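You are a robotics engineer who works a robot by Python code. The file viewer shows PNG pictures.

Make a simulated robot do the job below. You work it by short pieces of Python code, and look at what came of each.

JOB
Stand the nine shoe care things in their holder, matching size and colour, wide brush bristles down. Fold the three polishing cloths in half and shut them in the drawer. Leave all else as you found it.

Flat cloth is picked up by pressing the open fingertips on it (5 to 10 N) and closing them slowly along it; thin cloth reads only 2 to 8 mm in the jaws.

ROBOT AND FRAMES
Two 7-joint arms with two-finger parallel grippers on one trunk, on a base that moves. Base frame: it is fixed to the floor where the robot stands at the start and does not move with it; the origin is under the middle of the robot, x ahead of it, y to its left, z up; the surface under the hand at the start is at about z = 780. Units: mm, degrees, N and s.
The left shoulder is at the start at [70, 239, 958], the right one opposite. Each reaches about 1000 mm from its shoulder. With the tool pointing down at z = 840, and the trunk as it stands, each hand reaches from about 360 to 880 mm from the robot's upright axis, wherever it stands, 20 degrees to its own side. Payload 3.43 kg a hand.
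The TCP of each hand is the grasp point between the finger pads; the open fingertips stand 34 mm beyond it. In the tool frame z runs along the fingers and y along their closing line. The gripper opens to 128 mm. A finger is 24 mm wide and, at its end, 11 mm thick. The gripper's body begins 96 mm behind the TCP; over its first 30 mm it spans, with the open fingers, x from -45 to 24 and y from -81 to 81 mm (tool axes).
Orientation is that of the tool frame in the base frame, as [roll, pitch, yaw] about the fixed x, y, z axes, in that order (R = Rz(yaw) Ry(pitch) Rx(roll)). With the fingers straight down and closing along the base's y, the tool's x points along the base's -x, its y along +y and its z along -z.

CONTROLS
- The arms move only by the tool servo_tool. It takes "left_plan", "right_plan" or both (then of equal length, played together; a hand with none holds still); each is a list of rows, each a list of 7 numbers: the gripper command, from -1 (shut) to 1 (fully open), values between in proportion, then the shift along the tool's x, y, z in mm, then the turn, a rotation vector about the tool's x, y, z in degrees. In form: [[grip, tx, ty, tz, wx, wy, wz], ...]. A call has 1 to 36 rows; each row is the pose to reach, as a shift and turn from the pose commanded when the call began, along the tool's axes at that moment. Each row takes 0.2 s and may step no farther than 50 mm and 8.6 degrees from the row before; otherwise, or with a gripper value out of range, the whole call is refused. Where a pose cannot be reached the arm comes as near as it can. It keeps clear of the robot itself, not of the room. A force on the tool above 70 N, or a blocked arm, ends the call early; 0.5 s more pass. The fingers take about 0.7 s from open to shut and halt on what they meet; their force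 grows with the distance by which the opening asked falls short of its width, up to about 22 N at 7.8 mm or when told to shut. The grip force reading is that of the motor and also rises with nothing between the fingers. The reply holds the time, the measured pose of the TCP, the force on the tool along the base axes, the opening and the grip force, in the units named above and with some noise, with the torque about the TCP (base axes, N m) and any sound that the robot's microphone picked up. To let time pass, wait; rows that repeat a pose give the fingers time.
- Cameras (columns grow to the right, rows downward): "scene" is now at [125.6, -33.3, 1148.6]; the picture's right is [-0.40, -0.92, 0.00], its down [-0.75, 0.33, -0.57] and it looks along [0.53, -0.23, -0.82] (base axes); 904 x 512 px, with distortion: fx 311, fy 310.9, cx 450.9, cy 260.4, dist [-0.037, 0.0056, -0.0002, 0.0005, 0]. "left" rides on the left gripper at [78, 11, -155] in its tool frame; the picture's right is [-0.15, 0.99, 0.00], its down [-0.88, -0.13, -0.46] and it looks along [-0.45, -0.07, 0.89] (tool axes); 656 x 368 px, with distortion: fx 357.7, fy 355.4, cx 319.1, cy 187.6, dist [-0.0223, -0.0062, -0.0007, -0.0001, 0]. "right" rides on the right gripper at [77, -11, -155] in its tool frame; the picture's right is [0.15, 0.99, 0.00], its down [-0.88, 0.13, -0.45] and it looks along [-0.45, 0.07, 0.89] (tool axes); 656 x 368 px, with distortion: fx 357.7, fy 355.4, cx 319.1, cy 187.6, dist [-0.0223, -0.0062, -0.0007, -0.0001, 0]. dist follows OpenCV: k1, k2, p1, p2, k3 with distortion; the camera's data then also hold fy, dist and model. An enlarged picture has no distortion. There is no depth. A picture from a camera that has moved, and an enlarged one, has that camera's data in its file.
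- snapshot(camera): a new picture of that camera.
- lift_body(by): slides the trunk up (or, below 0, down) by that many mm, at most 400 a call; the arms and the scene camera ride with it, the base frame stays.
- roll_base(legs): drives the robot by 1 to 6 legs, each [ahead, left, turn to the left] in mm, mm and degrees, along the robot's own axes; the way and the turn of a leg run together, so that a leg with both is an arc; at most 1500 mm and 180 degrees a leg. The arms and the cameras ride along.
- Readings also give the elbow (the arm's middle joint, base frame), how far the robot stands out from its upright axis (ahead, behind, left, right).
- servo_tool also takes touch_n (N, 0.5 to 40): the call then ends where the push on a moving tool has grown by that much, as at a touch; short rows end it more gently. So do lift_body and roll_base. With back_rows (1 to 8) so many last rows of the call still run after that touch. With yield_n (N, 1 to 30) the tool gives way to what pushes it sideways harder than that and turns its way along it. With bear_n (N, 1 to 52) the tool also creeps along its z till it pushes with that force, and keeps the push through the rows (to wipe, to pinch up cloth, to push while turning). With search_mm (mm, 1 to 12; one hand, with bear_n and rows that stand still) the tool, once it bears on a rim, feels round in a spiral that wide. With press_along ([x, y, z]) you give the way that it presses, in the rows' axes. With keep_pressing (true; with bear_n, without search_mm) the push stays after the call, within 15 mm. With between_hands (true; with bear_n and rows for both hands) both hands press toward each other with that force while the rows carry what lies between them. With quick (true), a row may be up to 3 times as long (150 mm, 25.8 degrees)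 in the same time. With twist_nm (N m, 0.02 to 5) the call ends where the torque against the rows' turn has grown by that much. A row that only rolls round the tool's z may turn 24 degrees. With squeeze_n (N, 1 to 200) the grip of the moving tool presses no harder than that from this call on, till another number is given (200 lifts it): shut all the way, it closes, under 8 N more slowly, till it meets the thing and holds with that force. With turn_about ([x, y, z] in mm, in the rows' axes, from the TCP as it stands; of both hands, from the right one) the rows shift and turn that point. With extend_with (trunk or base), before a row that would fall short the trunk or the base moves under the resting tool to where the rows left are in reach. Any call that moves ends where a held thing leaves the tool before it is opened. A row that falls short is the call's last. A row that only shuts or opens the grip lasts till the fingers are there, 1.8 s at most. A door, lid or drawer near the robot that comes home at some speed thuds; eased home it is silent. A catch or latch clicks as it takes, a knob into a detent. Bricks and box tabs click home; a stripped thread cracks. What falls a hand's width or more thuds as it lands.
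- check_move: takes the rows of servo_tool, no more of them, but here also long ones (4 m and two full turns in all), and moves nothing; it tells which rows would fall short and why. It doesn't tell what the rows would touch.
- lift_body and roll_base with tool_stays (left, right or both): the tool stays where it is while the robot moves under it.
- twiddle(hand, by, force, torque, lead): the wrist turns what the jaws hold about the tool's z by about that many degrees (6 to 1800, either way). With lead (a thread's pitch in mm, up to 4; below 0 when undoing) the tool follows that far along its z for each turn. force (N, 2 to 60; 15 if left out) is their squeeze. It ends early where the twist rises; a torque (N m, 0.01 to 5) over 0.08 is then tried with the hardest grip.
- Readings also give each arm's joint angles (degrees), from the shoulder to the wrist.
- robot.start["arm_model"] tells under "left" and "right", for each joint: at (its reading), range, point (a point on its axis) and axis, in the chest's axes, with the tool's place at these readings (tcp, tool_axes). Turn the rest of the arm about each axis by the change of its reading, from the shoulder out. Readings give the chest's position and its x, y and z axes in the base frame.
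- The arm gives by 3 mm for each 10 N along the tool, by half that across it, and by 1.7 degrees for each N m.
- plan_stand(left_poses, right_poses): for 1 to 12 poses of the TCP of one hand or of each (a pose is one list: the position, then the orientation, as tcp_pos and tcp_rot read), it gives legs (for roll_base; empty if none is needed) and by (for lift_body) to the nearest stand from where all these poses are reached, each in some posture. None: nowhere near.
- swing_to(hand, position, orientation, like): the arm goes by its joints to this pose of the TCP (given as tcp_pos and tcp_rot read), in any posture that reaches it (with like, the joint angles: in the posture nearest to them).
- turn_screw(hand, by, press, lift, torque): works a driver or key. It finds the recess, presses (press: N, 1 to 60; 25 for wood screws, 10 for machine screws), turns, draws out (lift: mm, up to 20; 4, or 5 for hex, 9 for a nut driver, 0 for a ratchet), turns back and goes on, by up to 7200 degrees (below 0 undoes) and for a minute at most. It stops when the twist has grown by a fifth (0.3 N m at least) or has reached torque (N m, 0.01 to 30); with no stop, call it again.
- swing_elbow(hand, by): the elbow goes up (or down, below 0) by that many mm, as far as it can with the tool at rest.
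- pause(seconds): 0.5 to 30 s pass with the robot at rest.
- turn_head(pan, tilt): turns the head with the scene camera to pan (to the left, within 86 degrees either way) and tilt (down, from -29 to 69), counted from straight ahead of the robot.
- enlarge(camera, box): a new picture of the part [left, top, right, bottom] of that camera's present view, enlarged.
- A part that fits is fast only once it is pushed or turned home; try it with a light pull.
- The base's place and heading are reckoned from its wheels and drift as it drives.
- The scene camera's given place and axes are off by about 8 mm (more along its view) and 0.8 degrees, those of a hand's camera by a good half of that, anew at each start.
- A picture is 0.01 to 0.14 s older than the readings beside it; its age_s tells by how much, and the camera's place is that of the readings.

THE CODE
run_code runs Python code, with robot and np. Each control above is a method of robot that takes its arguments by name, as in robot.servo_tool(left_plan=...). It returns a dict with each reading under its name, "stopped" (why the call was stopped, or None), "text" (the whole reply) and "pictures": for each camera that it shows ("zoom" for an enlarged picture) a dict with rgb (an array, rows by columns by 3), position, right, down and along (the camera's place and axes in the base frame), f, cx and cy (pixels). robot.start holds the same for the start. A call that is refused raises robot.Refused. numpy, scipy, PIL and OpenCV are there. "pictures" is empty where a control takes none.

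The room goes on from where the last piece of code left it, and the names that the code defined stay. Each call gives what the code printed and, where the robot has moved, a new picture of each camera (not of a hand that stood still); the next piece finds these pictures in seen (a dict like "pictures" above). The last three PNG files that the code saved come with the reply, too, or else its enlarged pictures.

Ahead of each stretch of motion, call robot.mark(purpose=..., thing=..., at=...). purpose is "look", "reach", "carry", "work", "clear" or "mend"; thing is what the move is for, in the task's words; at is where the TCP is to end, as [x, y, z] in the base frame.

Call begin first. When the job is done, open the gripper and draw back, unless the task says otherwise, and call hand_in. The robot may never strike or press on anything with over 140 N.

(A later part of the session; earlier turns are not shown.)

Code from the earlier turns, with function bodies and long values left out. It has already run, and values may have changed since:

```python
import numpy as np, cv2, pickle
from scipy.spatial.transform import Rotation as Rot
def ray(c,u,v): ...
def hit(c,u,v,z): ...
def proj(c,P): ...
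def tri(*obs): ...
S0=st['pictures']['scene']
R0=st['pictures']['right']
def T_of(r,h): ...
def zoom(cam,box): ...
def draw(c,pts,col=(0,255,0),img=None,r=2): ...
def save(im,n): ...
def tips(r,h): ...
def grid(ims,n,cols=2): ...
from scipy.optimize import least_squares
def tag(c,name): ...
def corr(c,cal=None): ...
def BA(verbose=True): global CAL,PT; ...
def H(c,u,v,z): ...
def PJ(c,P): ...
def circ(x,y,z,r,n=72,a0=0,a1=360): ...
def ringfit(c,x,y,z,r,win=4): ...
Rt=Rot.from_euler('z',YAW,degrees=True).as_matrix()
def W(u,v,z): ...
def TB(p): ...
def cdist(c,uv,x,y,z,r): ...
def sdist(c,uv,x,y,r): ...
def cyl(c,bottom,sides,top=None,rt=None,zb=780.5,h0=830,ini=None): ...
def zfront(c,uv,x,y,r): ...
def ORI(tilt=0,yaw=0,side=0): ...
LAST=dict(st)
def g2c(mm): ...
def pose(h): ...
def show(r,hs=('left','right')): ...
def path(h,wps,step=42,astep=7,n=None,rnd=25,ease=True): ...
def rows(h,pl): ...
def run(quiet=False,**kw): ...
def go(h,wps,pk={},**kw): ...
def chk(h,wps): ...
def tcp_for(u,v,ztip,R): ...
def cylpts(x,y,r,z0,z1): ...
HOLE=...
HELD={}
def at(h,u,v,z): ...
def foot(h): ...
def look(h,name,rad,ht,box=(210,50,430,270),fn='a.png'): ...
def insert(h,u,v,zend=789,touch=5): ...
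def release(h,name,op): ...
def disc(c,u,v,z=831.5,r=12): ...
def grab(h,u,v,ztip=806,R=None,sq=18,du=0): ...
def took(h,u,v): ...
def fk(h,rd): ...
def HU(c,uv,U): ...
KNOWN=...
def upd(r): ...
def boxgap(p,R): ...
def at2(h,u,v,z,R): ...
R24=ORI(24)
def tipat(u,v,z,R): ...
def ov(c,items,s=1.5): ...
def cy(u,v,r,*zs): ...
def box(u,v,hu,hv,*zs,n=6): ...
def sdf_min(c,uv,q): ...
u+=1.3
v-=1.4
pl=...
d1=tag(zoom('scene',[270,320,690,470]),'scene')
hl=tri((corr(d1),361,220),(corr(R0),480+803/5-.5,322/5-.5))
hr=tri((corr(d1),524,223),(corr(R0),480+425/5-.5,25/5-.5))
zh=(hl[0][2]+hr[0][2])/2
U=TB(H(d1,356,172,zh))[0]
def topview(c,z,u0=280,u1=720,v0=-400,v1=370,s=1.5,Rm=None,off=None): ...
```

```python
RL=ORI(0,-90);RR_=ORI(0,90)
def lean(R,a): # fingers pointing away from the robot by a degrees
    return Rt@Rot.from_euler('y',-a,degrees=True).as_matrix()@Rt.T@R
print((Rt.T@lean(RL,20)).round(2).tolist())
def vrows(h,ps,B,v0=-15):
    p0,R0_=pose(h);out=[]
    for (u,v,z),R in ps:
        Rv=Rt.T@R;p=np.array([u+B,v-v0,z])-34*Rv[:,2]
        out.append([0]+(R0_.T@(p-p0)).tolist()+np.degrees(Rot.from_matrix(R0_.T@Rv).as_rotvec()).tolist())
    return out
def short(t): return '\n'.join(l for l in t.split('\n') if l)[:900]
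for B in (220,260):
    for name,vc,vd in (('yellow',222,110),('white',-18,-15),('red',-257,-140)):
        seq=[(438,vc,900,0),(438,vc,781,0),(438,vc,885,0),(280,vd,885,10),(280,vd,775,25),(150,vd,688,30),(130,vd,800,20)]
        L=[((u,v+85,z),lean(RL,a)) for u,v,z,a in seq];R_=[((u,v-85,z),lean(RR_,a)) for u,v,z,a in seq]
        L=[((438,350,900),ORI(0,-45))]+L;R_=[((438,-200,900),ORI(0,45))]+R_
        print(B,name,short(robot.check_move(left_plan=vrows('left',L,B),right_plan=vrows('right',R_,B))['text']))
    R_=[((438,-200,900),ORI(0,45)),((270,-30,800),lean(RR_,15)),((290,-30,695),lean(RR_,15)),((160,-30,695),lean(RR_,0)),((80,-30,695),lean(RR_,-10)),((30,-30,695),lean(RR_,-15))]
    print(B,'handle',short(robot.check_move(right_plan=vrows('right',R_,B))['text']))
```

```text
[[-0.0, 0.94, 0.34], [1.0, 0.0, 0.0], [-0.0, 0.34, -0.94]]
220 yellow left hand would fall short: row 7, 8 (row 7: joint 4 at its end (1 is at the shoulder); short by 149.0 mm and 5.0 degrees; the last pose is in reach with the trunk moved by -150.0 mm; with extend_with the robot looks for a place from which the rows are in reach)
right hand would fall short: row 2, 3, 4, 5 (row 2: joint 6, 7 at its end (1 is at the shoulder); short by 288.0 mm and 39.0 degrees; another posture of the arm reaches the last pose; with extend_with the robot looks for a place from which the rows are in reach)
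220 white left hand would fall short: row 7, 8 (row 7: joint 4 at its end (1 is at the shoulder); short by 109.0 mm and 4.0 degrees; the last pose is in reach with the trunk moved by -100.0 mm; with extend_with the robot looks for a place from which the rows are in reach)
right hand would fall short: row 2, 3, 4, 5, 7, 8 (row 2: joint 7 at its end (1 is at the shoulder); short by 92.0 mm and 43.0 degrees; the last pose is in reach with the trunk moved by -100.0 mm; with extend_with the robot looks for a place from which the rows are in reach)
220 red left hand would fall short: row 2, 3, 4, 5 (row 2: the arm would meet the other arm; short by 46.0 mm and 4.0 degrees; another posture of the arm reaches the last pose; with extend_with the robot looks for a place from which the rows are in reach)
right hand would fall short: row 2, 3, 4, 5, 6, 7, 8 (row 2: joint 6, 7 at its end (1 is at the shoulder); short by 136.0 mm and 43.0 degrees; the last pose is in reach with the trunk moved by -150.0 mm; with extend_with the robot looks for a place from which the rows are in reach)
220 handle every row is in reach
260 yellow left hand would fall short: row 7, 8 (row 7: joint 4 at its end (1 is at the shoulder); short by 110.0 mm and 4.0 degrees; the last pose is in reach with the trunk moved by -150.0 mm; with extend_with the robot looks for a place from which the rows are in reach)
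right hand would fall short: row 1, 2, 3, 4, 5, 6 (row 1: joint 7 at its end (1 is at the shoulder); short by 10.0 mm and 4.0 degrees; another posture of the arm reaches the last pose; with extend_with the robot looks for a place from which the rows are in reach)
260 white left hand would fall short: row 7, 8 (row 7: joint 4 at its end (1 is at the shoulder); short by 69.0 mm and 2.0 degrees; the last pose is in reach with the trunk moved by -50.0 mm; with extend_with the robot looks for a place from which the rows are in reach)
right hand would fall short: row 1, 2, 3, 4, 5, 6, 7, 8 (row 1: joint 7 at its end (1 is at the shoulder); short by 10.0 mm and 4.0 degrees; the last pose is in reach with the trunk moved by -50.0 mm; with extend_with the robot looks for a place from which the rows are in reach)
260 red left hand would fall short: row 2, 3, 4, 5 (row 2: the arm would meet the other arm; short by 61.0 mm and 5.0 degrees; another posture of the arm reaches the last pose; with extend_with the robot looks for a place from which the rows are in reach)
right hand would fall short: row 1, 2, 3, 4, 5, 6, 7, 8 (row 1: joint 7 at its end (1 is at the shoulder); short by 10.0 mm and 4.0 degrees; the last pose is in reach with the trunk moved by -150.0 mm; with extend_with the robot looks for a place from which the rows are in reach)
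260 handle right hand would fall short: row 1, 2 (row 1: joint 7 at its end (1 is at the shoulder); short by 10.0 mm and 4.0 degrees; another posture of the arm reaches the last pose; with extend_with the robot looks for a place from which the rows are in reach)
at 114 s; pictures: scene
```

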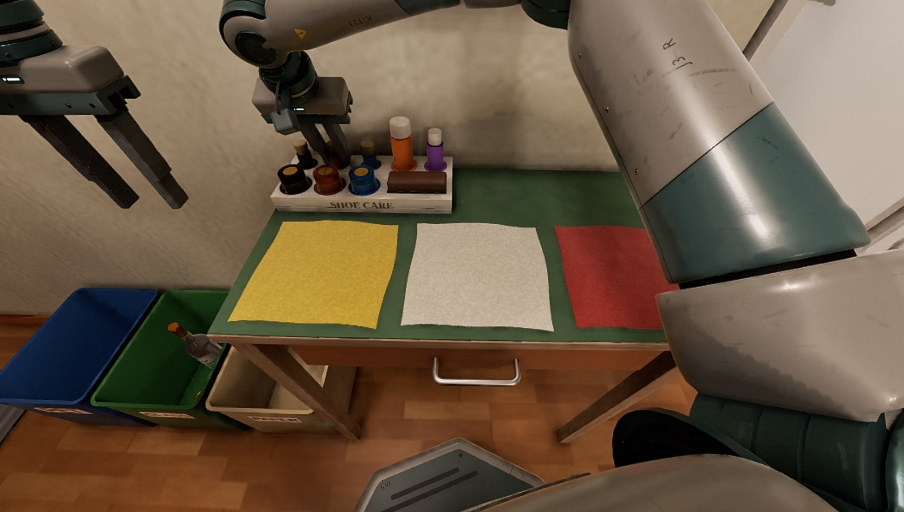

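```python
def short(t): return '\n'.join(l[:200] for l in t.split('\n') if l)[:900]
for B in (260,):
  for sp in (86,):
   for mode in ('in','round'):
    for name,vc,vd in (('yellow',222,110),('white',-18,-15),('red',-257,-140)):
        seq=[(438,vc,900,0),(438,vc,781,0),(438,vc,885,0),(290,vd,885,0),(290,vd,775,8),(190,vd,688,10),(130,vd,688,0),(130,vd,800,0)]
        Rr=RL if mode=='in' else RR_
        L=[((u,v+sp,z),lean(RL,a)) for u,v,z,a in seq];R_=[((u,v-sp,z),lean(Rr,a)) for u,v,z,a in seq]
        pre=[((350,-200,900),ORI(0,0)),((350,-200,900),ORI(0,-90))]+([((350,-200,900),ORI(0,-170)),((350,-200,900),ORI(0,-250))] if mode=='round' else [])
        L=[((438,350,900),ORI(0,-45))]*len(pre)+L;R_=pre+R_
        print(B,mode,name,short(robot.check_move(left_plan=vrows('left',L,B),right_plan=vrows('right',R_,B))['text']))
```

```text
260 in yellow right hand would fall short: row 3 (row 3: the arm would meet the robot's body; short by 5.0 mm and 0.0 degrees; another posture of the arm reaches the last pose; with extend_with the robot looks for 
260 in white every row is in reach
260 in red left hand would fall short: row 3, 5 (row 3: joint 2 at its end (1 is at the shoulder); short by 10.0 mm and 1.0 degrees; another posture of the arm reaches the last pose; with extend_with the robot l
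260 round yellow right hand would fall short: row 4, 5, 6, 7, 8, 9 (row 4: joint 6, 7 at its end (1 is at the shoulder); short by 1.0 mm and 53.0 degrees; another posture of the arm reaches the last pose; with extend_
260 round white right hand would fall short: row 4, 5, 6, 7, 8, 9, 10 (row 4: joint 6, 7 at its end (1 is at the shoulder); short by 1.0 mm and 53.0 degrees; another posture of the arm reaches the last pose; with ext
260 round red left hand would fall short: row 5, 7 (row 5: joint 2 at its end (1 is at the shoulder); short by 10.0 mm and 1.0 degrees; another posture of the arm reaches the last pose; with extend_with the robot l
right hand would fall short: row 4, 5, 6, 7, 8, 9, 10, 11, 12 (row 4: joint 6, 7 at its end (1 is at the shoulder); short by 1.0 mm and 53.0 degrees; another posture of the arm reaches the last pose;
at 114 s; pictures: scene
```

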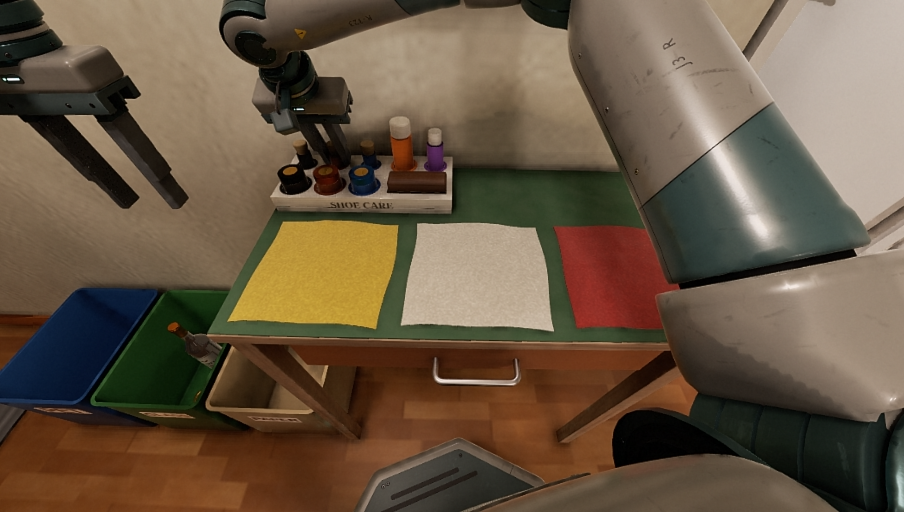

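```python
def test(B,sp,vc,vd,extra=None):
    seq=extra or [(438,vc,850,0),(438,vc,781,0),(438,vc,885,0),(290,vd,885,0),(290,vd,775,8),(190,vd,688,10),(130,vd,688,0),(130,vd,800,0)]
    L=[((u,v+sp,z),lean(RL,a)) for u,v,z,a in seq];R_=[((u,v-sp,z),lean(RL,a)) for u,v,z,a in seq]
    pre=[((350,-200,900),ORI(0,0)),((350,-200,900),ORI(0,-90))]
    L=[((438,350,900),ORI(0,-45))]*len(pre)+L;R_=pre+R_
    return short(robot.check_move(left_plan=vrows('left',L,B),right_plan=vrows('right',R_,B))['text'])
for sp in (82,78,74,70): print(sp,test(235,sp,-18,-15))
for B in (225,240):
    for vc,vd in ((222,110),(-257,-140)): print(B,vc,test(B,86,vc,vd))
for B in (240,):
    for h in ('right','left'):
        R_=[((350,-200 if h=='right' else 200,900),ORI(0,0)),((270,-15,800),lean(RL,15)),((290,-15,695),lean(RL,15)),((160,-15,695),lean(RL,0)),((80,-15,695),lean(RL,-10)),((30,-15,695),lean(RL,-10)),((-30,-15,695),lean(RL,-15)),((-70,-15,695),lean(RL,-25))]
        a={h+'_plan':vrows(h,R_,B)}
        if h=='left': a['right_plan']=vrows('right',[((350,-300,900),ORI(0,0))]*len(R_),B)
        print(B,h,'handle',short(robot.check_move(**a)['text']))
```

```text
82 every row is in reach
78 every row is in reach
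74 every row is in reach
70 every row is in reach
225 222 left hand would fall short: row 8, 9, 10 (row 8: joint 4 at its end (1 is at the shoulder); short by 15.0 mm and 0.0 degrees; the last pose is in reach with the trunk moved by -50.0 mm; with extend_wi
225 -257 right hand would fall short: row 8, 9, 10 (row 8: joint 4 at its end (1 is at the shoulder); short by 15.0 mm and 0.0 degrees; the last pose is in reach with the trunk moved by -50.0 mm; with extend_w
240 222 left hand would fall short: row 9, 10 (row 9: joint 4 at its end (1 is at the shoulder); short by 38.0 mm and 6.0 degrees; another posture of the arm reaches the last pose; with extend_with the robot 
240 -257 right hand would fall short: row 9, 10 (row 9: joint 4 at its end (1 is at the shoulder); short by 38.0 mm and 6.0 degrees; another posture of the arm reaches the last pose; with extend_with the robot
240 right handle every row is in reach
240 left handle every row is in reach
at 114 s; pictures: scene
```

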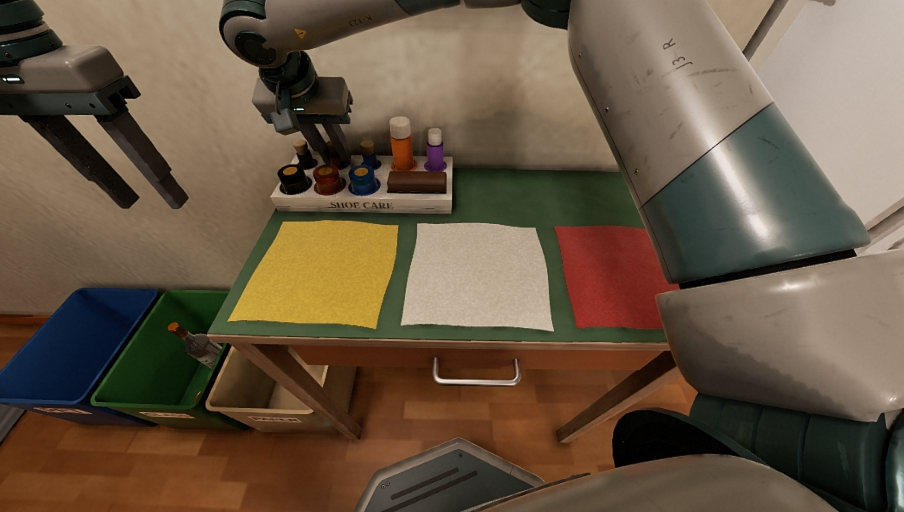

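```python
release('right','brown dauber brush',40)
Rr=Rt.T@RL
robot.mark(purpose='clear',thing='holder',at=[500,-110,900])
pl=path('right',[(tipat(655,245.5,868,R24),R24,40),(tipat(600,235,874,R24),R24,40),(tipat(530,170,876,ORI(14,-15)),ORI(14,-15),40),([500,-110,900],Rr,40)],rnd=20)
print(min(boxgap(p,R) for p,R,g in pl));print(robot.check_move(right_plan=rows('right',pl))['text'])
r=run(right=pl)
hz=tag(zoom('scene',[255,105,475,225]),'scene');save(hz['rgb'],'a.png')
robot.mark(purpose='look',thing='floor behind the robot',at=pose('right')[0].tolist())
upd(robot.turn_head(pan=-86,tilt=42));p1=robot.snapshot(camera='scene')['pictures']['scene']
upd(robot.turn_head(pan=86,tilt=42));p2=robot.snapshot(camera='scene')['pictures']['scene']
save(p1['rgb'],'b.png')
```

```text
1.0
every row is in reach
t 119.1 stopped: None
  right TB [506.3  76.2 899.4] tip [506.3  76.3 865.4] z [-0.001, 0.003, -1.0] F [ 0.9  0.7 -0.6] open 40.0 gf 0.1 elb [ 496.5 -258.2 1205. ]
at 124 s; pictures: scene, right, a.png, b.png
```

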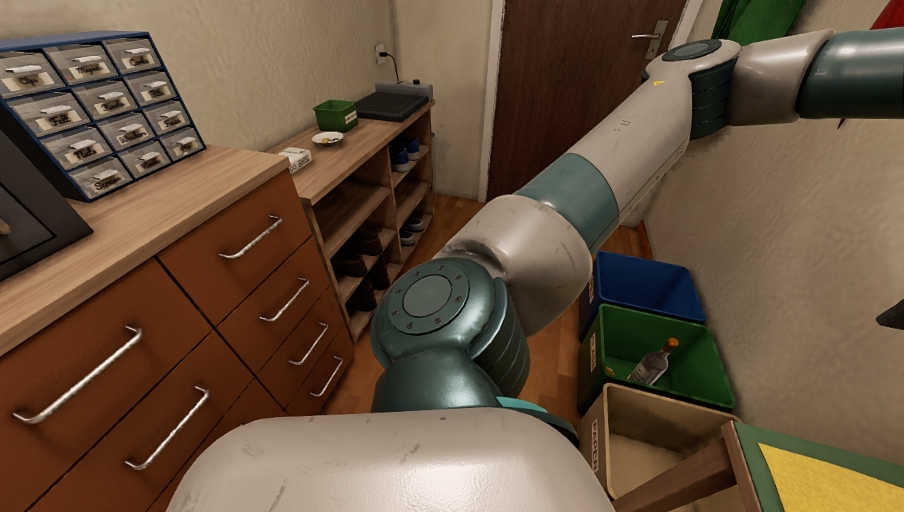

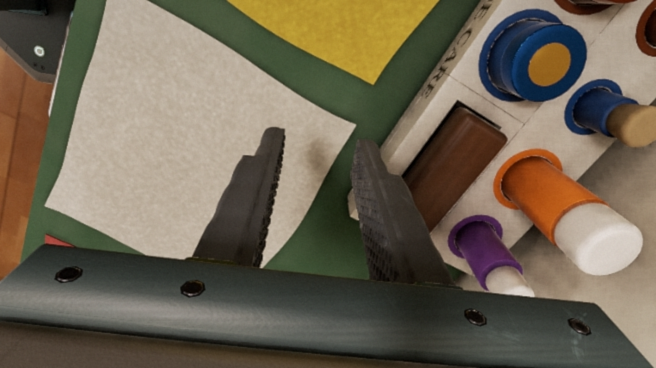

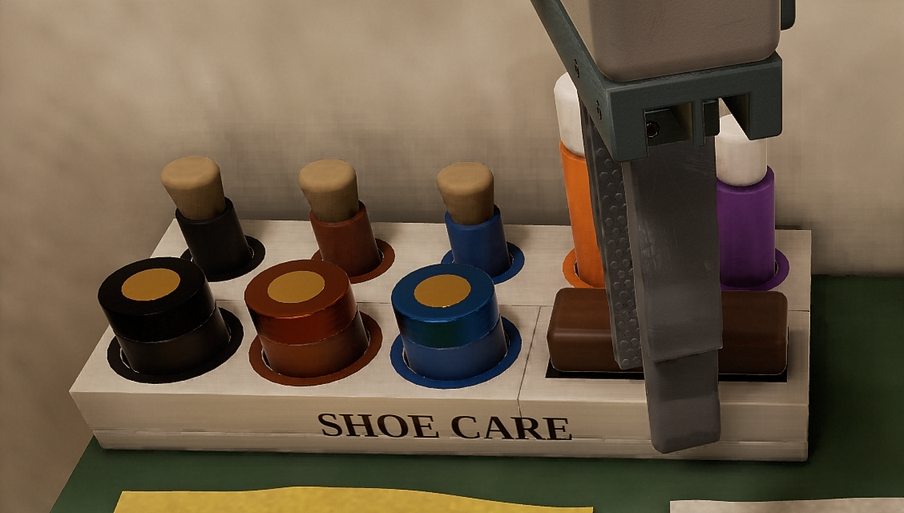

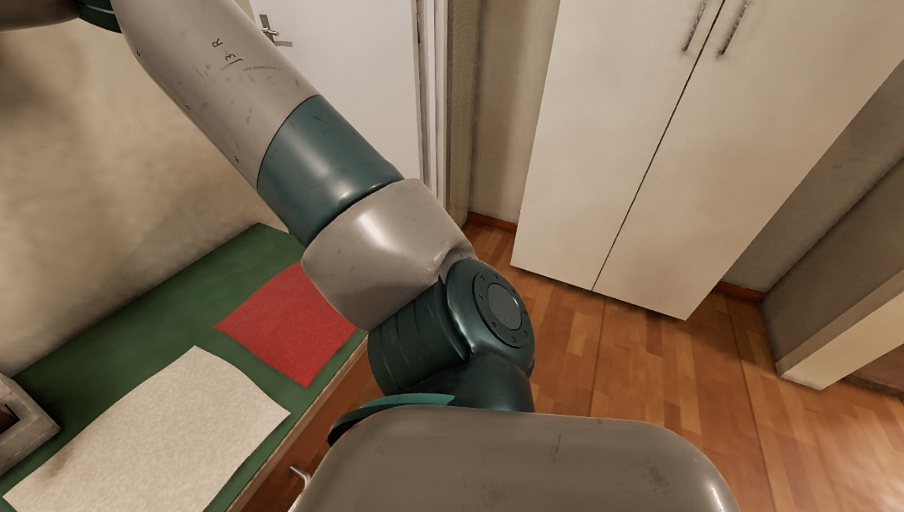

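```python
tag(p1,'scene');tag(p2,'scene')
q=tag(zoom('scene',[220,270,420,430]),'scene');save(np.clip(q['rgb']*1.8,0,255).astype(np.uint8),'a.png')
for uv in [(354,356),(320,412),(352,341),(434,232),(440,195),(480,201)]: print(uv,TB(H(p2,*uv,0)))
for z in (800,850,900): print(z,TB(H(p2,288,158,z)),TB(H(p2,0,335,z)))
for uv in [(511,266),(686,320),(720,291),(822,390),(778,374)]: print(uv,TB(H(p1,*uv,0)))
print(LAST['stands out'],LAST['robot x, y, heading'])
```

```text
(354, 356) [-571.4  656.     0. ]
(320, 412) [-571.6  411.1    0. ]
(352, 341) [-617.9  718.7    0. ]
(434, 232) [-544.9 1581.9    0. ]
(440, 195) [-657.5 2025.8    0. ]
(480, 201) [-356.2 2036.     0. ]
800 [-681.7  783.2  800. ] [-683.4  145.1  800. ]
850 [-588.  693.  850.] [-589.5  140.1  850. ]
900 [-494.3  602.7  900. ] [-495.5  135.1  900. ]
(511, 266) [  323.3 -1360.9     0. ]
(686, 320) [ -554.7 -1372.3     0. ]
(720, 291) [ -741.8 -1674.4     0. ]
(822, 390) [-1049.  -1216.2     0. ]
(778, 374) [ -897.8 -1223.2     0. ]
[620.0, 300.0, 580.0, 500.0] [-0.1, 0.9, 0.0]
at 124 s; pictures: a.png
```

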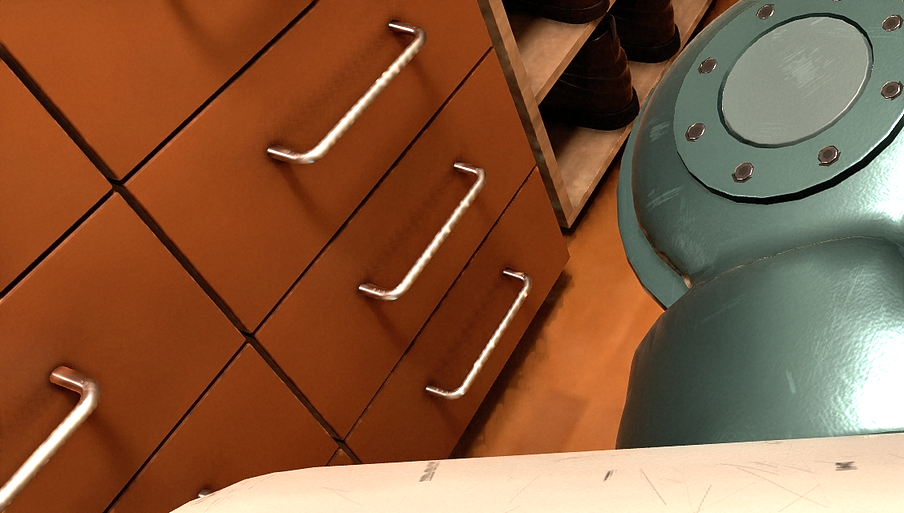

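```python
q2=tag(zoom('scene',[170,0,500,230]),'scene');save(np.clip(q2['rgb']*1.3,0,255).astype(np.uint8),'a.png')
q3=tag(zoom('scene',[0,150,380,512]),'scene');save(np.clip(q3['rgb']*1.5,0,255).astype(np.uint8),'b.png')
def HV(c,uv,V):
    o,d=ray(corr(c),*uv);o=TB(o);d=TB(d);return o+d*(V-o[1])/d[1]
print(HV(p2,(396,30),2030),TB(H(q,566,232,0)),TB(corr(p2)['position']))
for U in (-500,-520,-540,-560):
    print(U,'bottom corner',HU(q,(569,258),U),'top',HU(p2,(288,158),U),'handle posts',HU(q,(392,24),U),HU(q,(270,150),U))
```

```text
[-902.5 2030.   994.6] [-601.7  706.4    0. ] [  19.9  107.6 1174.3]
-500 bottom corner [-500.   599.3  150.8] top [-500.   608.3  896.9] handle posts [-500.   512.1  627.4] [-500.   381.6  627.6]
-520 bottom corner [-520.   618.2  111.4] top [-520.   627.5  886.3] handle posts [-520.   527.6  606.4] [-520.   392.1  606.6]
-540 bottom corner [-540.   637.1   72. ] top [-540.   646.8  875.6] handle posts [-540.   543.2  585.3] [-540.   402.7  585.6]
-560 bottom corner [-560.   656.    32.7] top [-560.   666.1  864.9] handle posts [-560.   558.8  564.3] [-560.   413.2  564.5]
at 124 s; pictures: a.png, b.png
```

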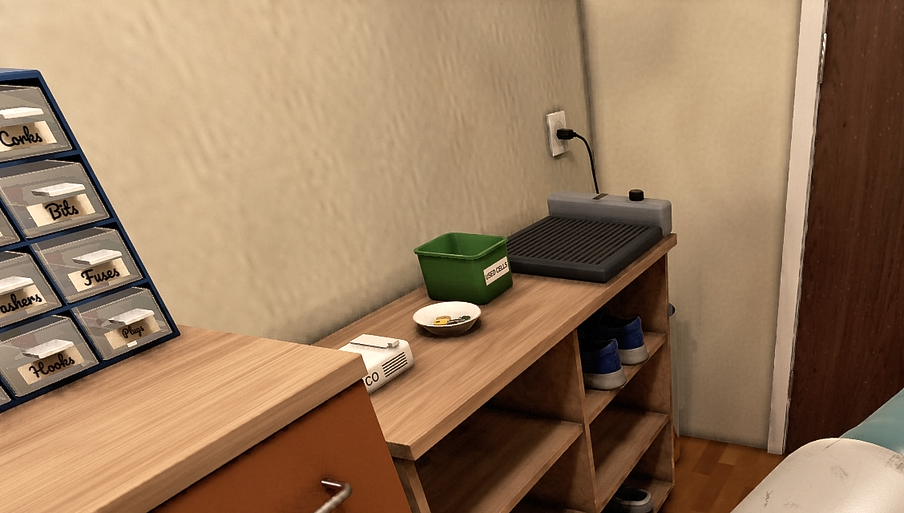

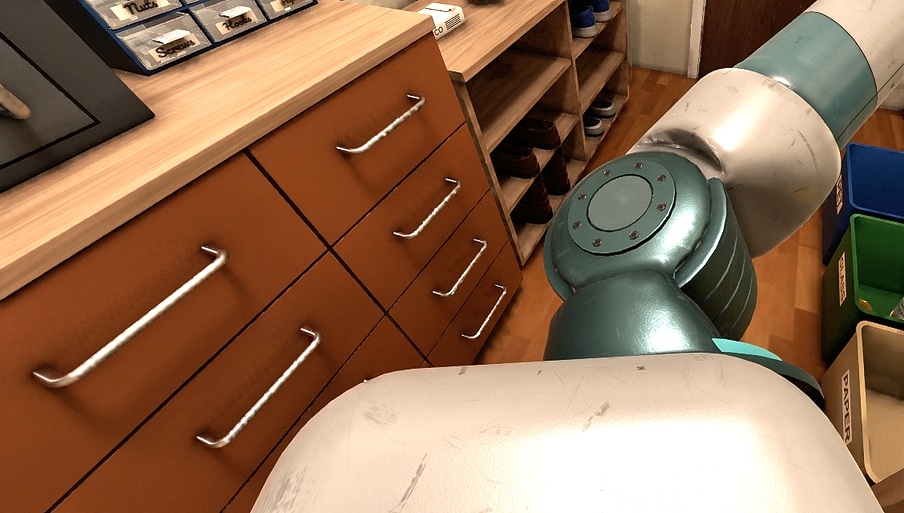

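```python
def test(B,up,vc,vd,sp=86,extra=None):
    seq=extra or [(438,vc,850,0),(438,vc,781,0),(438,vc,885,0),(295,vd,885,0),(295,vd,775,5),(190,vd,688,10),(150,vd,688,0),(150,vd,800,0)]
    L=[((u,v+sp,z-up),lean(RL,a)) for u,v,z,a in seq];R_=[((u,v-sp,z-up),lean(RL,a)) for u,v,z,a in seq]
    L=[((438,250,900-up),ORI(0,-45))]+L;R_=[((350,-150,900-up),RL)]+R_
    return short(robot.check_move(left_plan=vrows('left',L,B),right_plan=vrows('right',R_,B))['text'])
for up in (150,220,300):
    for vc,vd in ((222,105),(-18,-15),(-257,-135)): print(up,vc,test(150,up,vc,vd))
    for h in ('right',):
        R_=[((350,-100,900-up),RL),((270,-15,800-up),lean(RL,15)),((290,-15,695-up),lean(RL,15)),((160,-15,695-up),lean(RL,0)),((80,-15,695-up),lean(RL,-10)),((50,-15,695-up),lean(RL,-10)),((30,-15,695-up),lean(RL,-15)),((0,-15,695-up),lean(RL,-15))]
        print(up,h,'handle',short(robot.check_move(**{h+'_plan':vrows(h,R_,150)})['text']))
```

```text
150 222 left hand would fall short: row 7, 8, 9 (row 7: joint 4 at its end (1 is at the shoulder); short by 74.0 mm and 3.0 degrees; the last pose is in reach with the trunk moved by 200.0 mm; with extend_wit
150 -18 left hand would fall short: row 9 (row 9: joint 4 at its end (1 is at the shoulder); short by 106.0 mm and 0.0 degrees; the last pose is in reach with the trunk moved by 150.0 mm; with extend_with the
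right hand would fall short: row 9 (row 9: joint 4 at its end (1 is at the shoulder); short by 108.0 mm and 0.0 degrees; the last pose is in reach with the trunk moved by 150.0 mm; with extend_with th
150 -257 right hand would fall short: row 7, 8, 9 (row 7: joint 4 at its end (1 is at the shoulder); short by 74.0 mm and 3.0 degrees; the last pose is in reach with the trunk moved by 200.0 mm; with extend_wi
150 right handle every row is in reach
220 222 left hand would fall short: row 9 (row 9: joint 4 at its end (1 is at the shoulder); short by 101.0 mm and 0.0 degrees; the last pose is in reach with the trunk moved by 150.0 mm; with extend_with the
220 -18 left hand would fall short: row 9 (row 9: joint 4 at its end (1 is at the shoulder); short by 36.0 mm and 0.0 degrees; the last pose is in reach with the trunk moved by 50.0 mm; with extend_with the r
right hand would fall short: row 9 (row 9: joint 4 at its end (1 is at the shoulder); short by 38.0 mm and 0.0 degrees; the last pose is in reach with the trunk moved by 50.0 mm; with extend_with the 
220 -257 right hand would fall short: row 9 (row 9: joint 4 at its end (1 is at the shoulder); short by 101.0 mm and 0.0 degrees; the last pose is in reach with the trunk moved by 150.0 mm; with extend_with th
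220 right handle every row is in reach
300 222 left hand would fall short: row 9 (row 9: joint 4 at its end (1 is at the shoulder); short by 22.0 mm and 0.0 degrees; the last pose is in reach with the trunk moved by 50.0 mm; with extend_with the r
300 -18 every row is in reach
300 -257 right hand would fall short: row 9 (row 9: joint 4 at its end (1 is at the shoulder); short by 22.0 mm and 0.0 degrees; the last pose is in reach with the trunk moved by 50.0 mm; with extend_with the 
300 right handle every row is in reach
at 124 s; pictures: scene
```

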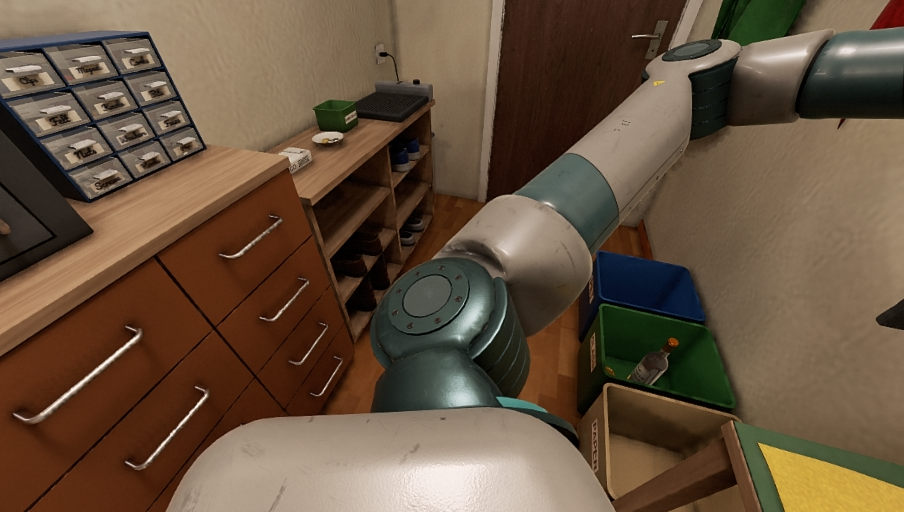

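```python
robot.mark(purpose='reach',thing='drawer handle',at=W(287,-15,730).tolist())
r=upd(robot.lift_body(by=320,tool_stays='both'));show(r);print(r['chest position'],r['stands out'])
q4=tag(zoom('scene',[0,230,420,512]),'scene');save(np.clip(q4['rgb']*1.5,0,255).astype(np.uint8),'a.png')
```

```text
!! the right forearm leant on something, up to 32 N
  !! hardest press of base, trunk or arm so far: 32 N
t 129.1 stopped: None
  left TB [448.  420.1 930. ] tip [448.  419.9 896. ] z [-0.0, -0.003, -1.0] F [ 0.3 -0.7  0.4] open 59.9 gf 0.0 elb [ 187.4  622.5 1238. ]
  right TB [504.4  73.6 899.6] tip [504.4  73.6 865.6] z [-0.002, 0.001, -1.0] F [ 0.7 -0.5 -0.9] open 40.0 gf 0.0 elb [ 574.3 -179.1 1349. ]
[-0.9, -0.1, 1278.6] [620.0, 300.0, 590.0, 450.0]
at 129 s; hardest press of base, trunk or arm so far: 32 N; pictures: scene, a.png
```

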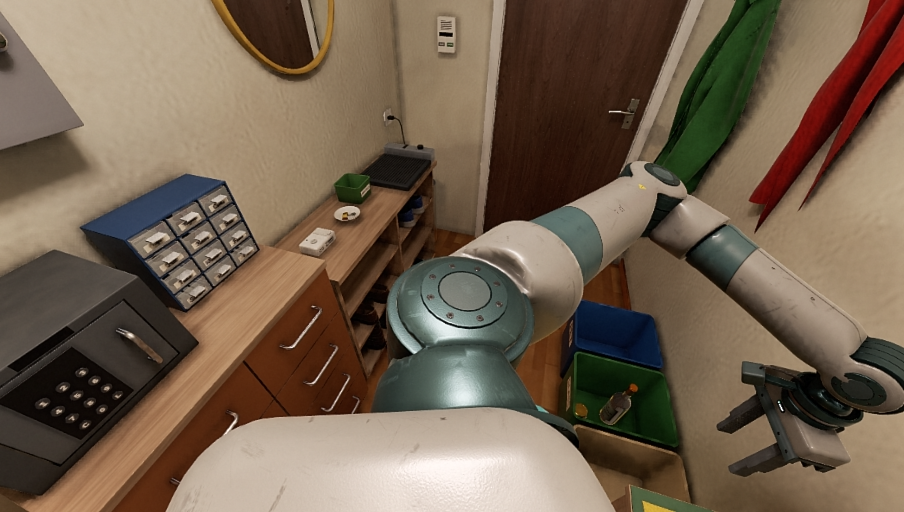

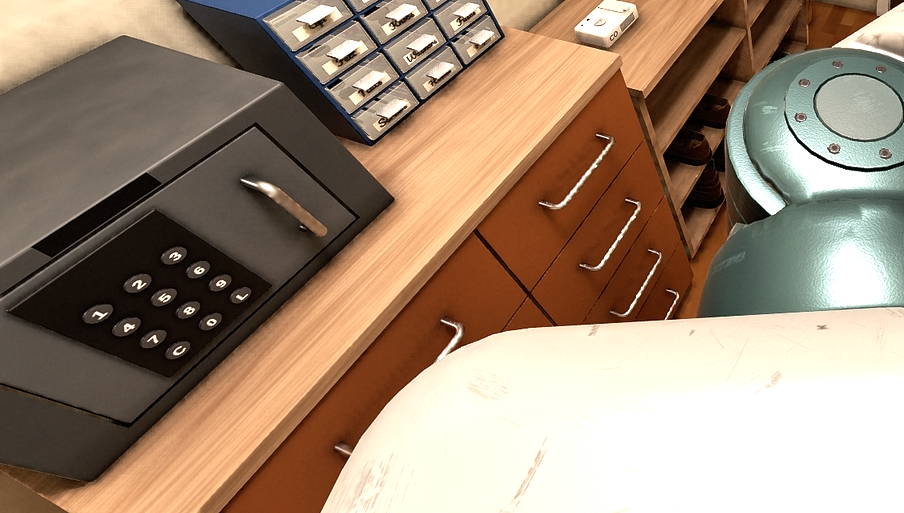

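```python
for n,a_,b_ in [('top corner',(q3,455,13),(q4,620,56)),('post',(q3,409,95),(q4,599,135)),('post2',(q3,339,148),(q4,542,204)),('bar',(q3,423,102),(q4,612,141)),('post3',(q3,204,248),(q4,444,321))]:
    p,e=tri((corr(a_[0]),*a_[1:]),(corr(b_[0]),*b_[1:]));print(n,TB(p),np.round(e,1))
print(fk('right',r)[0]);print(r['right_joint angles'],r['left_joint angles'])
```

```text
top corner [-517.5  651.6  883.4] [18.3 18.3]
post [-535.9  541.3  786.3] [0.8 0.8]
post2 [-536.3  401.3  784.6] [0.6 0.6]
bar [-515.8  544.4  774.5] [0.6 0.6]
post3 [-537.1  221.7  784.4] [0.8 0.8]
[[ 119.6 -127.6 1279.4]
 [ 146.8 -198.7 1279.5]
 [ 272.3 -200.5 1307. ]
 [ 569.9 -178.9 1351.7]
 [ 569.   -90.7 1281.7]
 [ 501.6   73.8 1137.5]
 [ 501.8   73.8 1082.5]
 [ 502.1   73.7  901.5]]
[103.0, 21.3, -132.4, 115.6, -94.9, 51.0, 1.3] [83.9, 44.1, -99.3, 107.1, 81.8, -78.3, 43.1]
at 129 s; hardest press of base, trunk or arm so far: 32 N; pictures: none, as the robot has not moved
```

```python
r=upd(robot.roll_base(legs=[[-28,10,0],[-151,12.5,-21]]));show(r);print(r['robot x, y, heading'],TB(list(r['robot x, y, heading'][:2])+[0]),r['stands out'])
robot.mark(purpose='look',thing='fuse box and table',at=pose('right')[0].tolist())
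upd(robot.turn_head(pan=0,tilt=42))
fb=tag(zoom('scene',[330,40,600,200]),'scene');save(fb['rgb'],'a.png')
```

```text
!! the right forearm leant on something, up to 29 N
  !! hardest press of base, trunk or arm so far: 32 N
t 131.5 stopped: None
  left TB [398.5 210.6 929.8] tip [398.5 210.5 895.8] z [-0.001, -0.003, -1.0] F [ 0.3 -0.2  0.7] open 59.9 gf 0.1 elb [ 229.1  497.1 1240. ]
  right TB [ 322.8 -131.2  900. ] tip [ 322.8 -131.2  866. ] z [0.0, 0.002, -1.0] F [ 0.9 -0.6 -1.1] open 40.0 gf 0.1 elb [ 292.  -392.4 1351. ]
[-166.6, 52.0, -21.6] [-174.2  -11.2    0. ] [620.0, 300.0, 590.0, 450.0]
  !! hardest press of base, trunk or arm so far: 32 N
at 134 s; hardest press of base, trunk or arm so far: 32 N; pictures: scene, right, left, a.png
```

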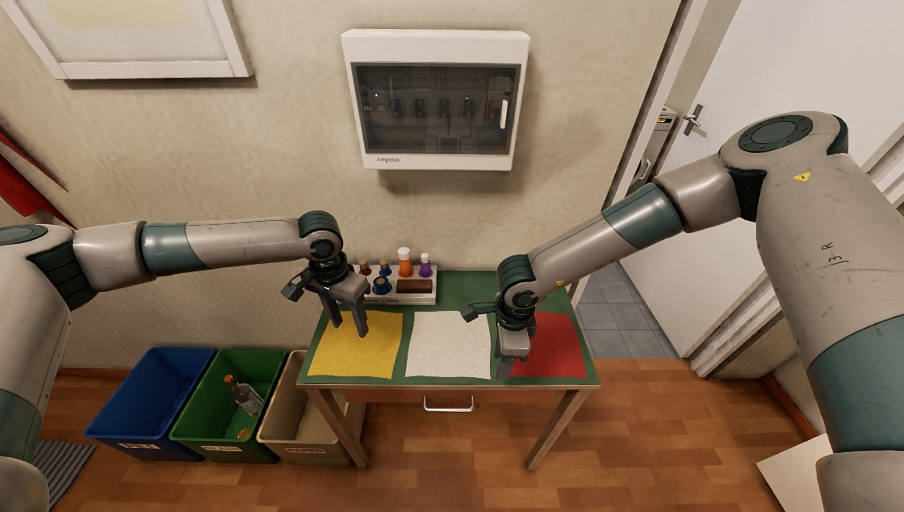

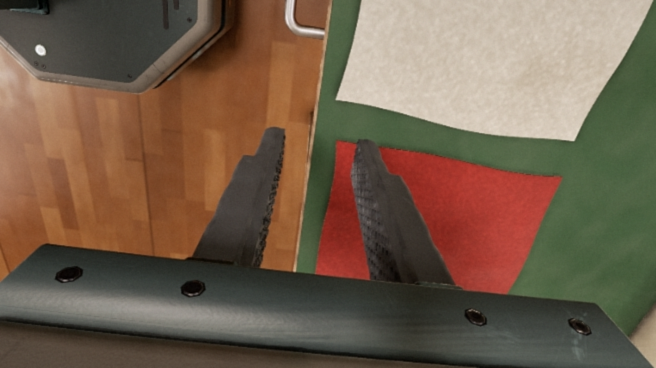

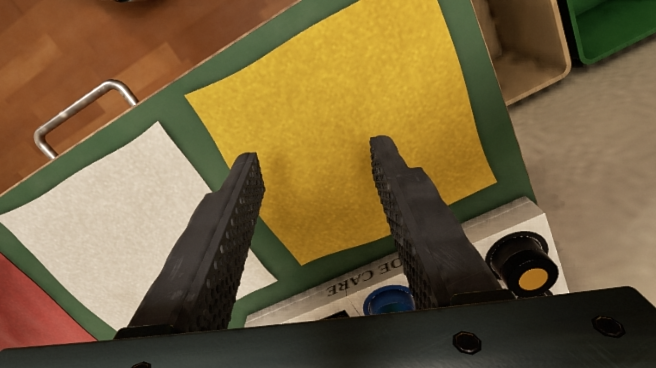

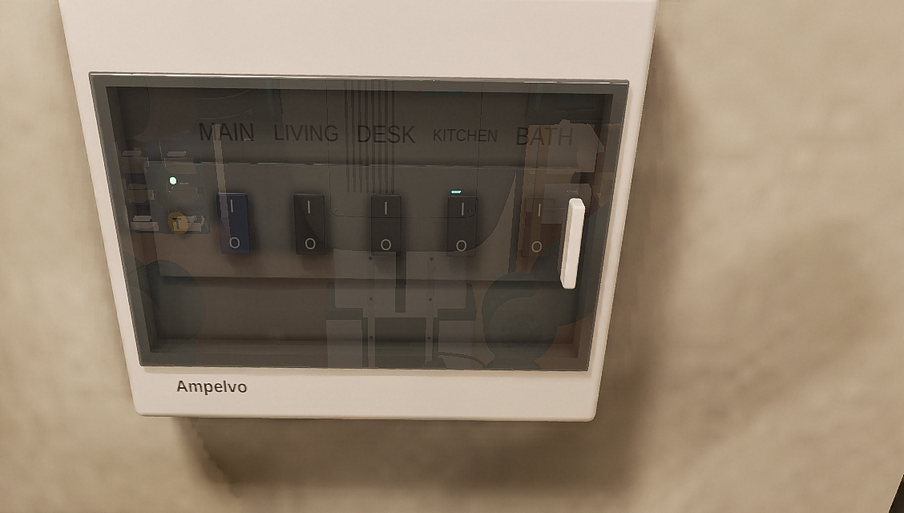

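```python
KNOWN=KNOWN+('hardest press',)
R7=tag(robot.snapshot(camera='right')['pictures']['right'],'right');L7=tag(robot.snapshot(camera='left')['pictures']['left'],'left')
def corner(c,u,v,w=4):
    g=cv2.cvtColor(c['rgb'],cv2.COLOR_RGB2LAB).astype(np.float32);g=np.ascontiguousarray(c['rgb'][...,0].astype(np.float32))
    p=np.array([[[u,v]]],np.float32);cv2.cornerSubPix(g,p,(w,w),(-1,-1),(3,30,.01));return p[0,0]
A=[];Bq=[]
for c_,n,uv in [(R7,'wFR',(336,100)),(R7,'wBR',(575,141)),(R7,'rFL',(336,140)),(R7,'rBL',(562,177)),(L7,'yBR',(301,266)),(L7,'wBL',(278,281)),(L7,'yBL',(497,182))]:
    uv=corner(c_,*uv);p=H(c_,*uv,781);print(n,uv,TB(p),TB(PT[n]));A.append(TB(PT[n])[:2]);Bq.append(p[:2])
A=np.array(A);Bq=np.array(Bq)
s=least_squares(lambda q:(A@Rot.from_euler('z',q[2],degrees=True).as_matrix()[:2,:2].T+q[:2]-Bq).ravel(),[0,0,-21]);print(s.x.round(2).tolist(),s.fun)
Ra_=tag(zoom('right',[240,0,380,80]),'right');La_=tag(zoom('left',[10,60,200,180]),'left');Sa_=tag(zoom('scene',[330,365,570,440]),'scene')
grid([Ra_['rgb'],La_['rgb']],'a.png');save(Sa_['rgb'],'b.png');reg=s.x
```

```text
wFR [335.   99.5] [ 334.7 -118.9  781. ] [ 332.  -116.1  780.9]
wBR [573.7 140.7] [ 534.8 -126.3  781. ] [ 531.8 -123.2  781. ]
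rFL [336.2 140.5] [ 340.7 -152.   781. ] [ 338.4 -150.   779.5]
rBL [561.8 176.8] [ 539.4 -159.2  781. ] [ 537.3 -155.9  780.5]
yBR [301.1 265.4] [534.  115.3 781. ] [531.9 117.3 781.1]
wBL [277.3 280.2] [538.7  82.7 781. ] [537.2  83.9 780.9]
yBL [496.7 181.5] [539.3 322.4 781. ] [537.2 324.4 780.5]
[1.12, -3.46, -20.94] [-0.2  0.3 -0.3  1.1 -0.1 -0.5  0.7  0.9 -0.1 -0.3  0.2 -1.3 -0.3 -0.2]
at 134 s; hardest press of base, trunk or arm so far: 32 N; pictures: a.png, b.png
```

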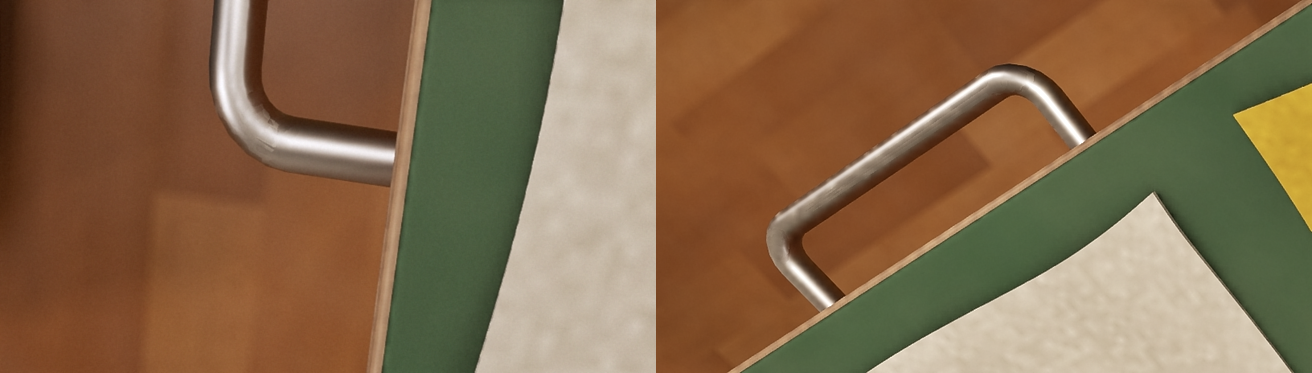

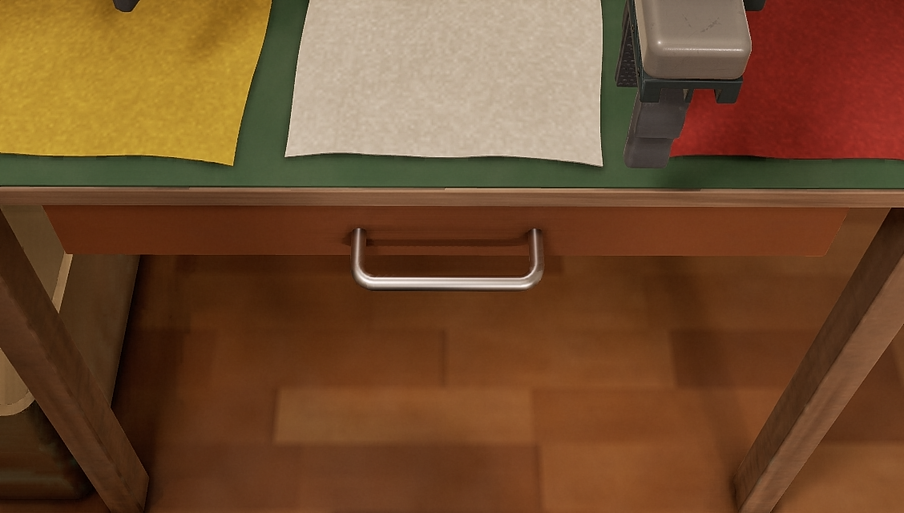

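```python
def lineuz(obs,ax=(0,2)):
    A=[];b=[]
    for c_,uv in obs:
        o,d=ray(corr(c_),*uv);o=TB(o)[list(ax)];d=TB(d)[list(ax)];n=np.array([-d[1],d[0]])/np.linalg.norm(d);A.append(n);b.append(n@o)
    x=np.linalg.lstsq(np.array(A),np.array(b),rcond=None)[0];return x,np.array(A)@x-b
print('bar u,z',lineuz([(Ra_,(238,40)),(La_,(234,148)),(Sa_,(447,284))]))
print('post v,z',lineuz([(Ra_,(340,152)),(La_,(158,286)),(Sa_,(537,250))],(1,2)))
print('edge',TB(H(Ra_,398,150,776)),TB(H(Ra_,415,150,780)),'dia',np.linalg.norm(H(Ra_,211,40,710)-H(Ra_,265,40,710)))
print(TB(H(Sa_,359,231,710)),TB(H(Sa_,535,232,710)))
Rh=lean(RL,10)
pl=path('right',[(tipat(280,-45,800,Rh),Rh,30),(tipat(286,-18,745,Rh),Rh,28),(tipat(292,-18,696,Rh),Rh,28),(tipat(200,-18,696,RL),RL,28),(tipat(60,-18,696,RL),RL,28)])
print(robot.check_move(right_plan=rows('right',pl))['text'])
```

```text
bar u,z (array([288.4, 716.1]), array([-1.5,  1.4,  0.2]))
post v,z (array([-77.4, 711.4]), array([ 0.4,  0. , -0.4]))
edge [320.8 -72.1 776. ] [323.4 -71.5 780. ] dia 10.259032638389007
[325.8  43.9 710. ] [325.1 -76.5 710. ]
every row is in reach
at 134 s; hardest press of base, trunk or arm so far: 32 N; pictures: scene
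```

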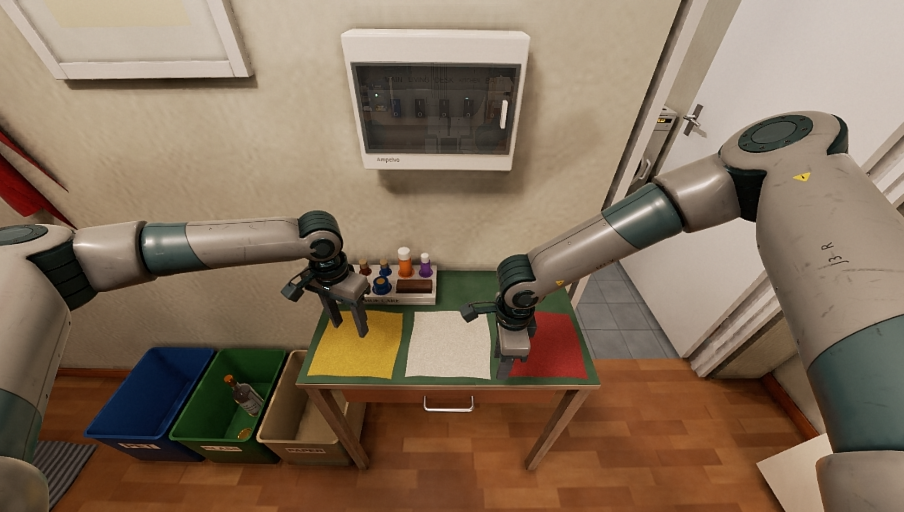

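```python
Rh=lean(RL,8)
def onbar(d,R=Rh,u=289): return W(u,-17,711)+R[:,2]*(d-34)
pl=path('right',[(onbar(-85)+W(0,-25,0),Rh,28),(onbar(-45),Rh,25),(onbar(-12),Rh,25)],rnd=25)
t=robot.check_move(right_plan=rows('right',pl+[(onbar(16),Rh,25),(onbar(16,u=60),Rh,25),(onbar(16,u=45),Rh,25),(onbar(-80,u=45),Rh,25)]))['text'];print(t)
robot.mark(purpose='reach',thing='drawer handle',at=onbar(16).tolist())
r=run(right=pl)
pl=path('right',[(onbar(16),Rh,25)],step=10,ease=False)
r=run(right=pl,touch_n=6)
if r['stopped'] is None:
    p,R=pose('right');r=run(right=[(p,R,0)],squeeze_n=200)
```

```text
right hand would fall short: row 11 (row 11: the arm would meet the robot's body; short by 15.0 mm and 0.0 degrees; the last pose is in reach with the trunk moved by 50.0 mm; with extend_with the robot looks for a place from which the rows are in reach)
t 136.0 stopped: None
  right TB [282.9 -17.7 756.5] tip [287.5 -17.6 722.8] z [0.136, 0.002, -0.991] F [-0.2 -0.4 -1.2] open 25.5 gf 0.1 elb [ 311.3 -286.5 1190. ]
t 137.7 stopped: None
  right TB [286.2 -17.2 729.2] tip [291.  -17.2 695.5] z [0.143, 0.0, -0.99] F [ 0.3 -0.4 -1.1] open 25.5 gf 0.2 elb [ 301.8 -292.3 1155. ]
t 138.2 stopped: None
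  right TB [287.1 -16.9 729.6] tip [292. -17. 696.] z [0.144, -0.001, -0.99] F [ 3.2  0.3 -0.4] open 9.6 gf 21.8 elb [ 301.8 -292.3 1156. ]
at 138 s; hardest press of base, trunk or arm so far: 32 N; pictures: scene, right
```

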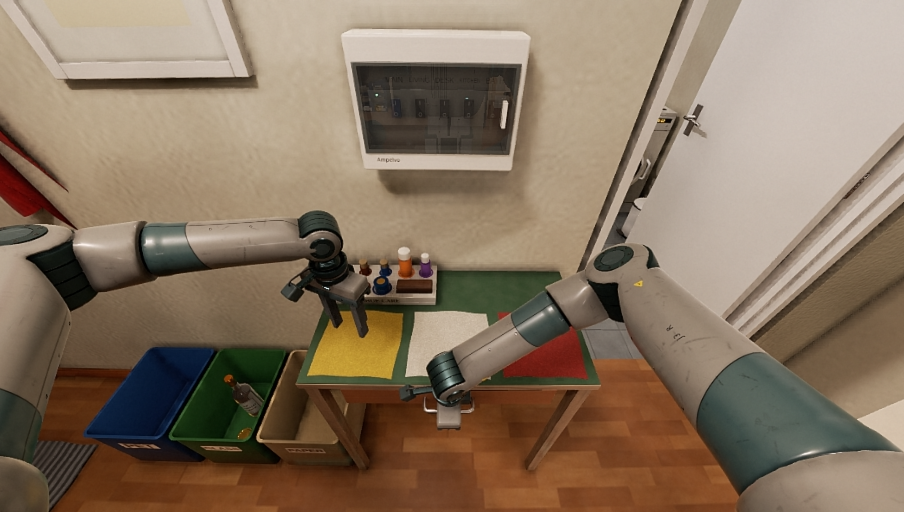

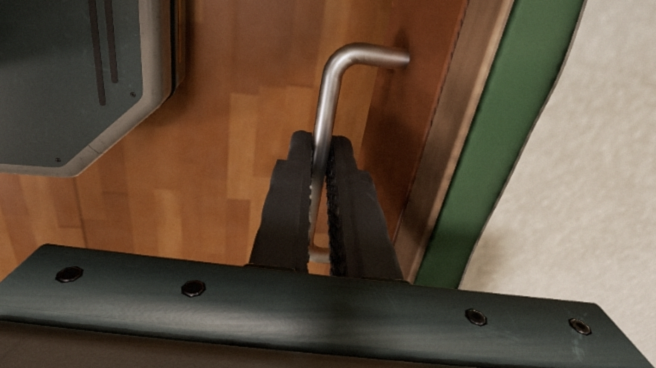

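```python
p,R=pose('right');HP0=p.copy()
robot.mark(purpose='work',thing='drawer',at=(p+W(-230,0,0)).tolist())
pl=[(p+W(-d,0,0),R,0) for d in (4,12,26,44,64,84,104,124,142,156,166,170)]
r=run(right=pl,yield_n=8)
upd(robot.turn_head(pan=0,tilt=62))
dz=tag(zoom('scene',[280,200,630,400]),'scene');save(dz['rgb'],'a.png')
```

```text
t 141.0 stopped: None
  right TB [119.1 -16.4 729.2] tip [124.3 -16.5 695.6] z [0.153, -0.003, -0.988] F [ 6.6  0.8 -1.3] open 9.6 gf 22.1 elb [ 272.6 -269.2 1080. ]
at 142 s; hardest press of base, trunk or arm so far: 32 N; pictures: scene, right, a.png
```

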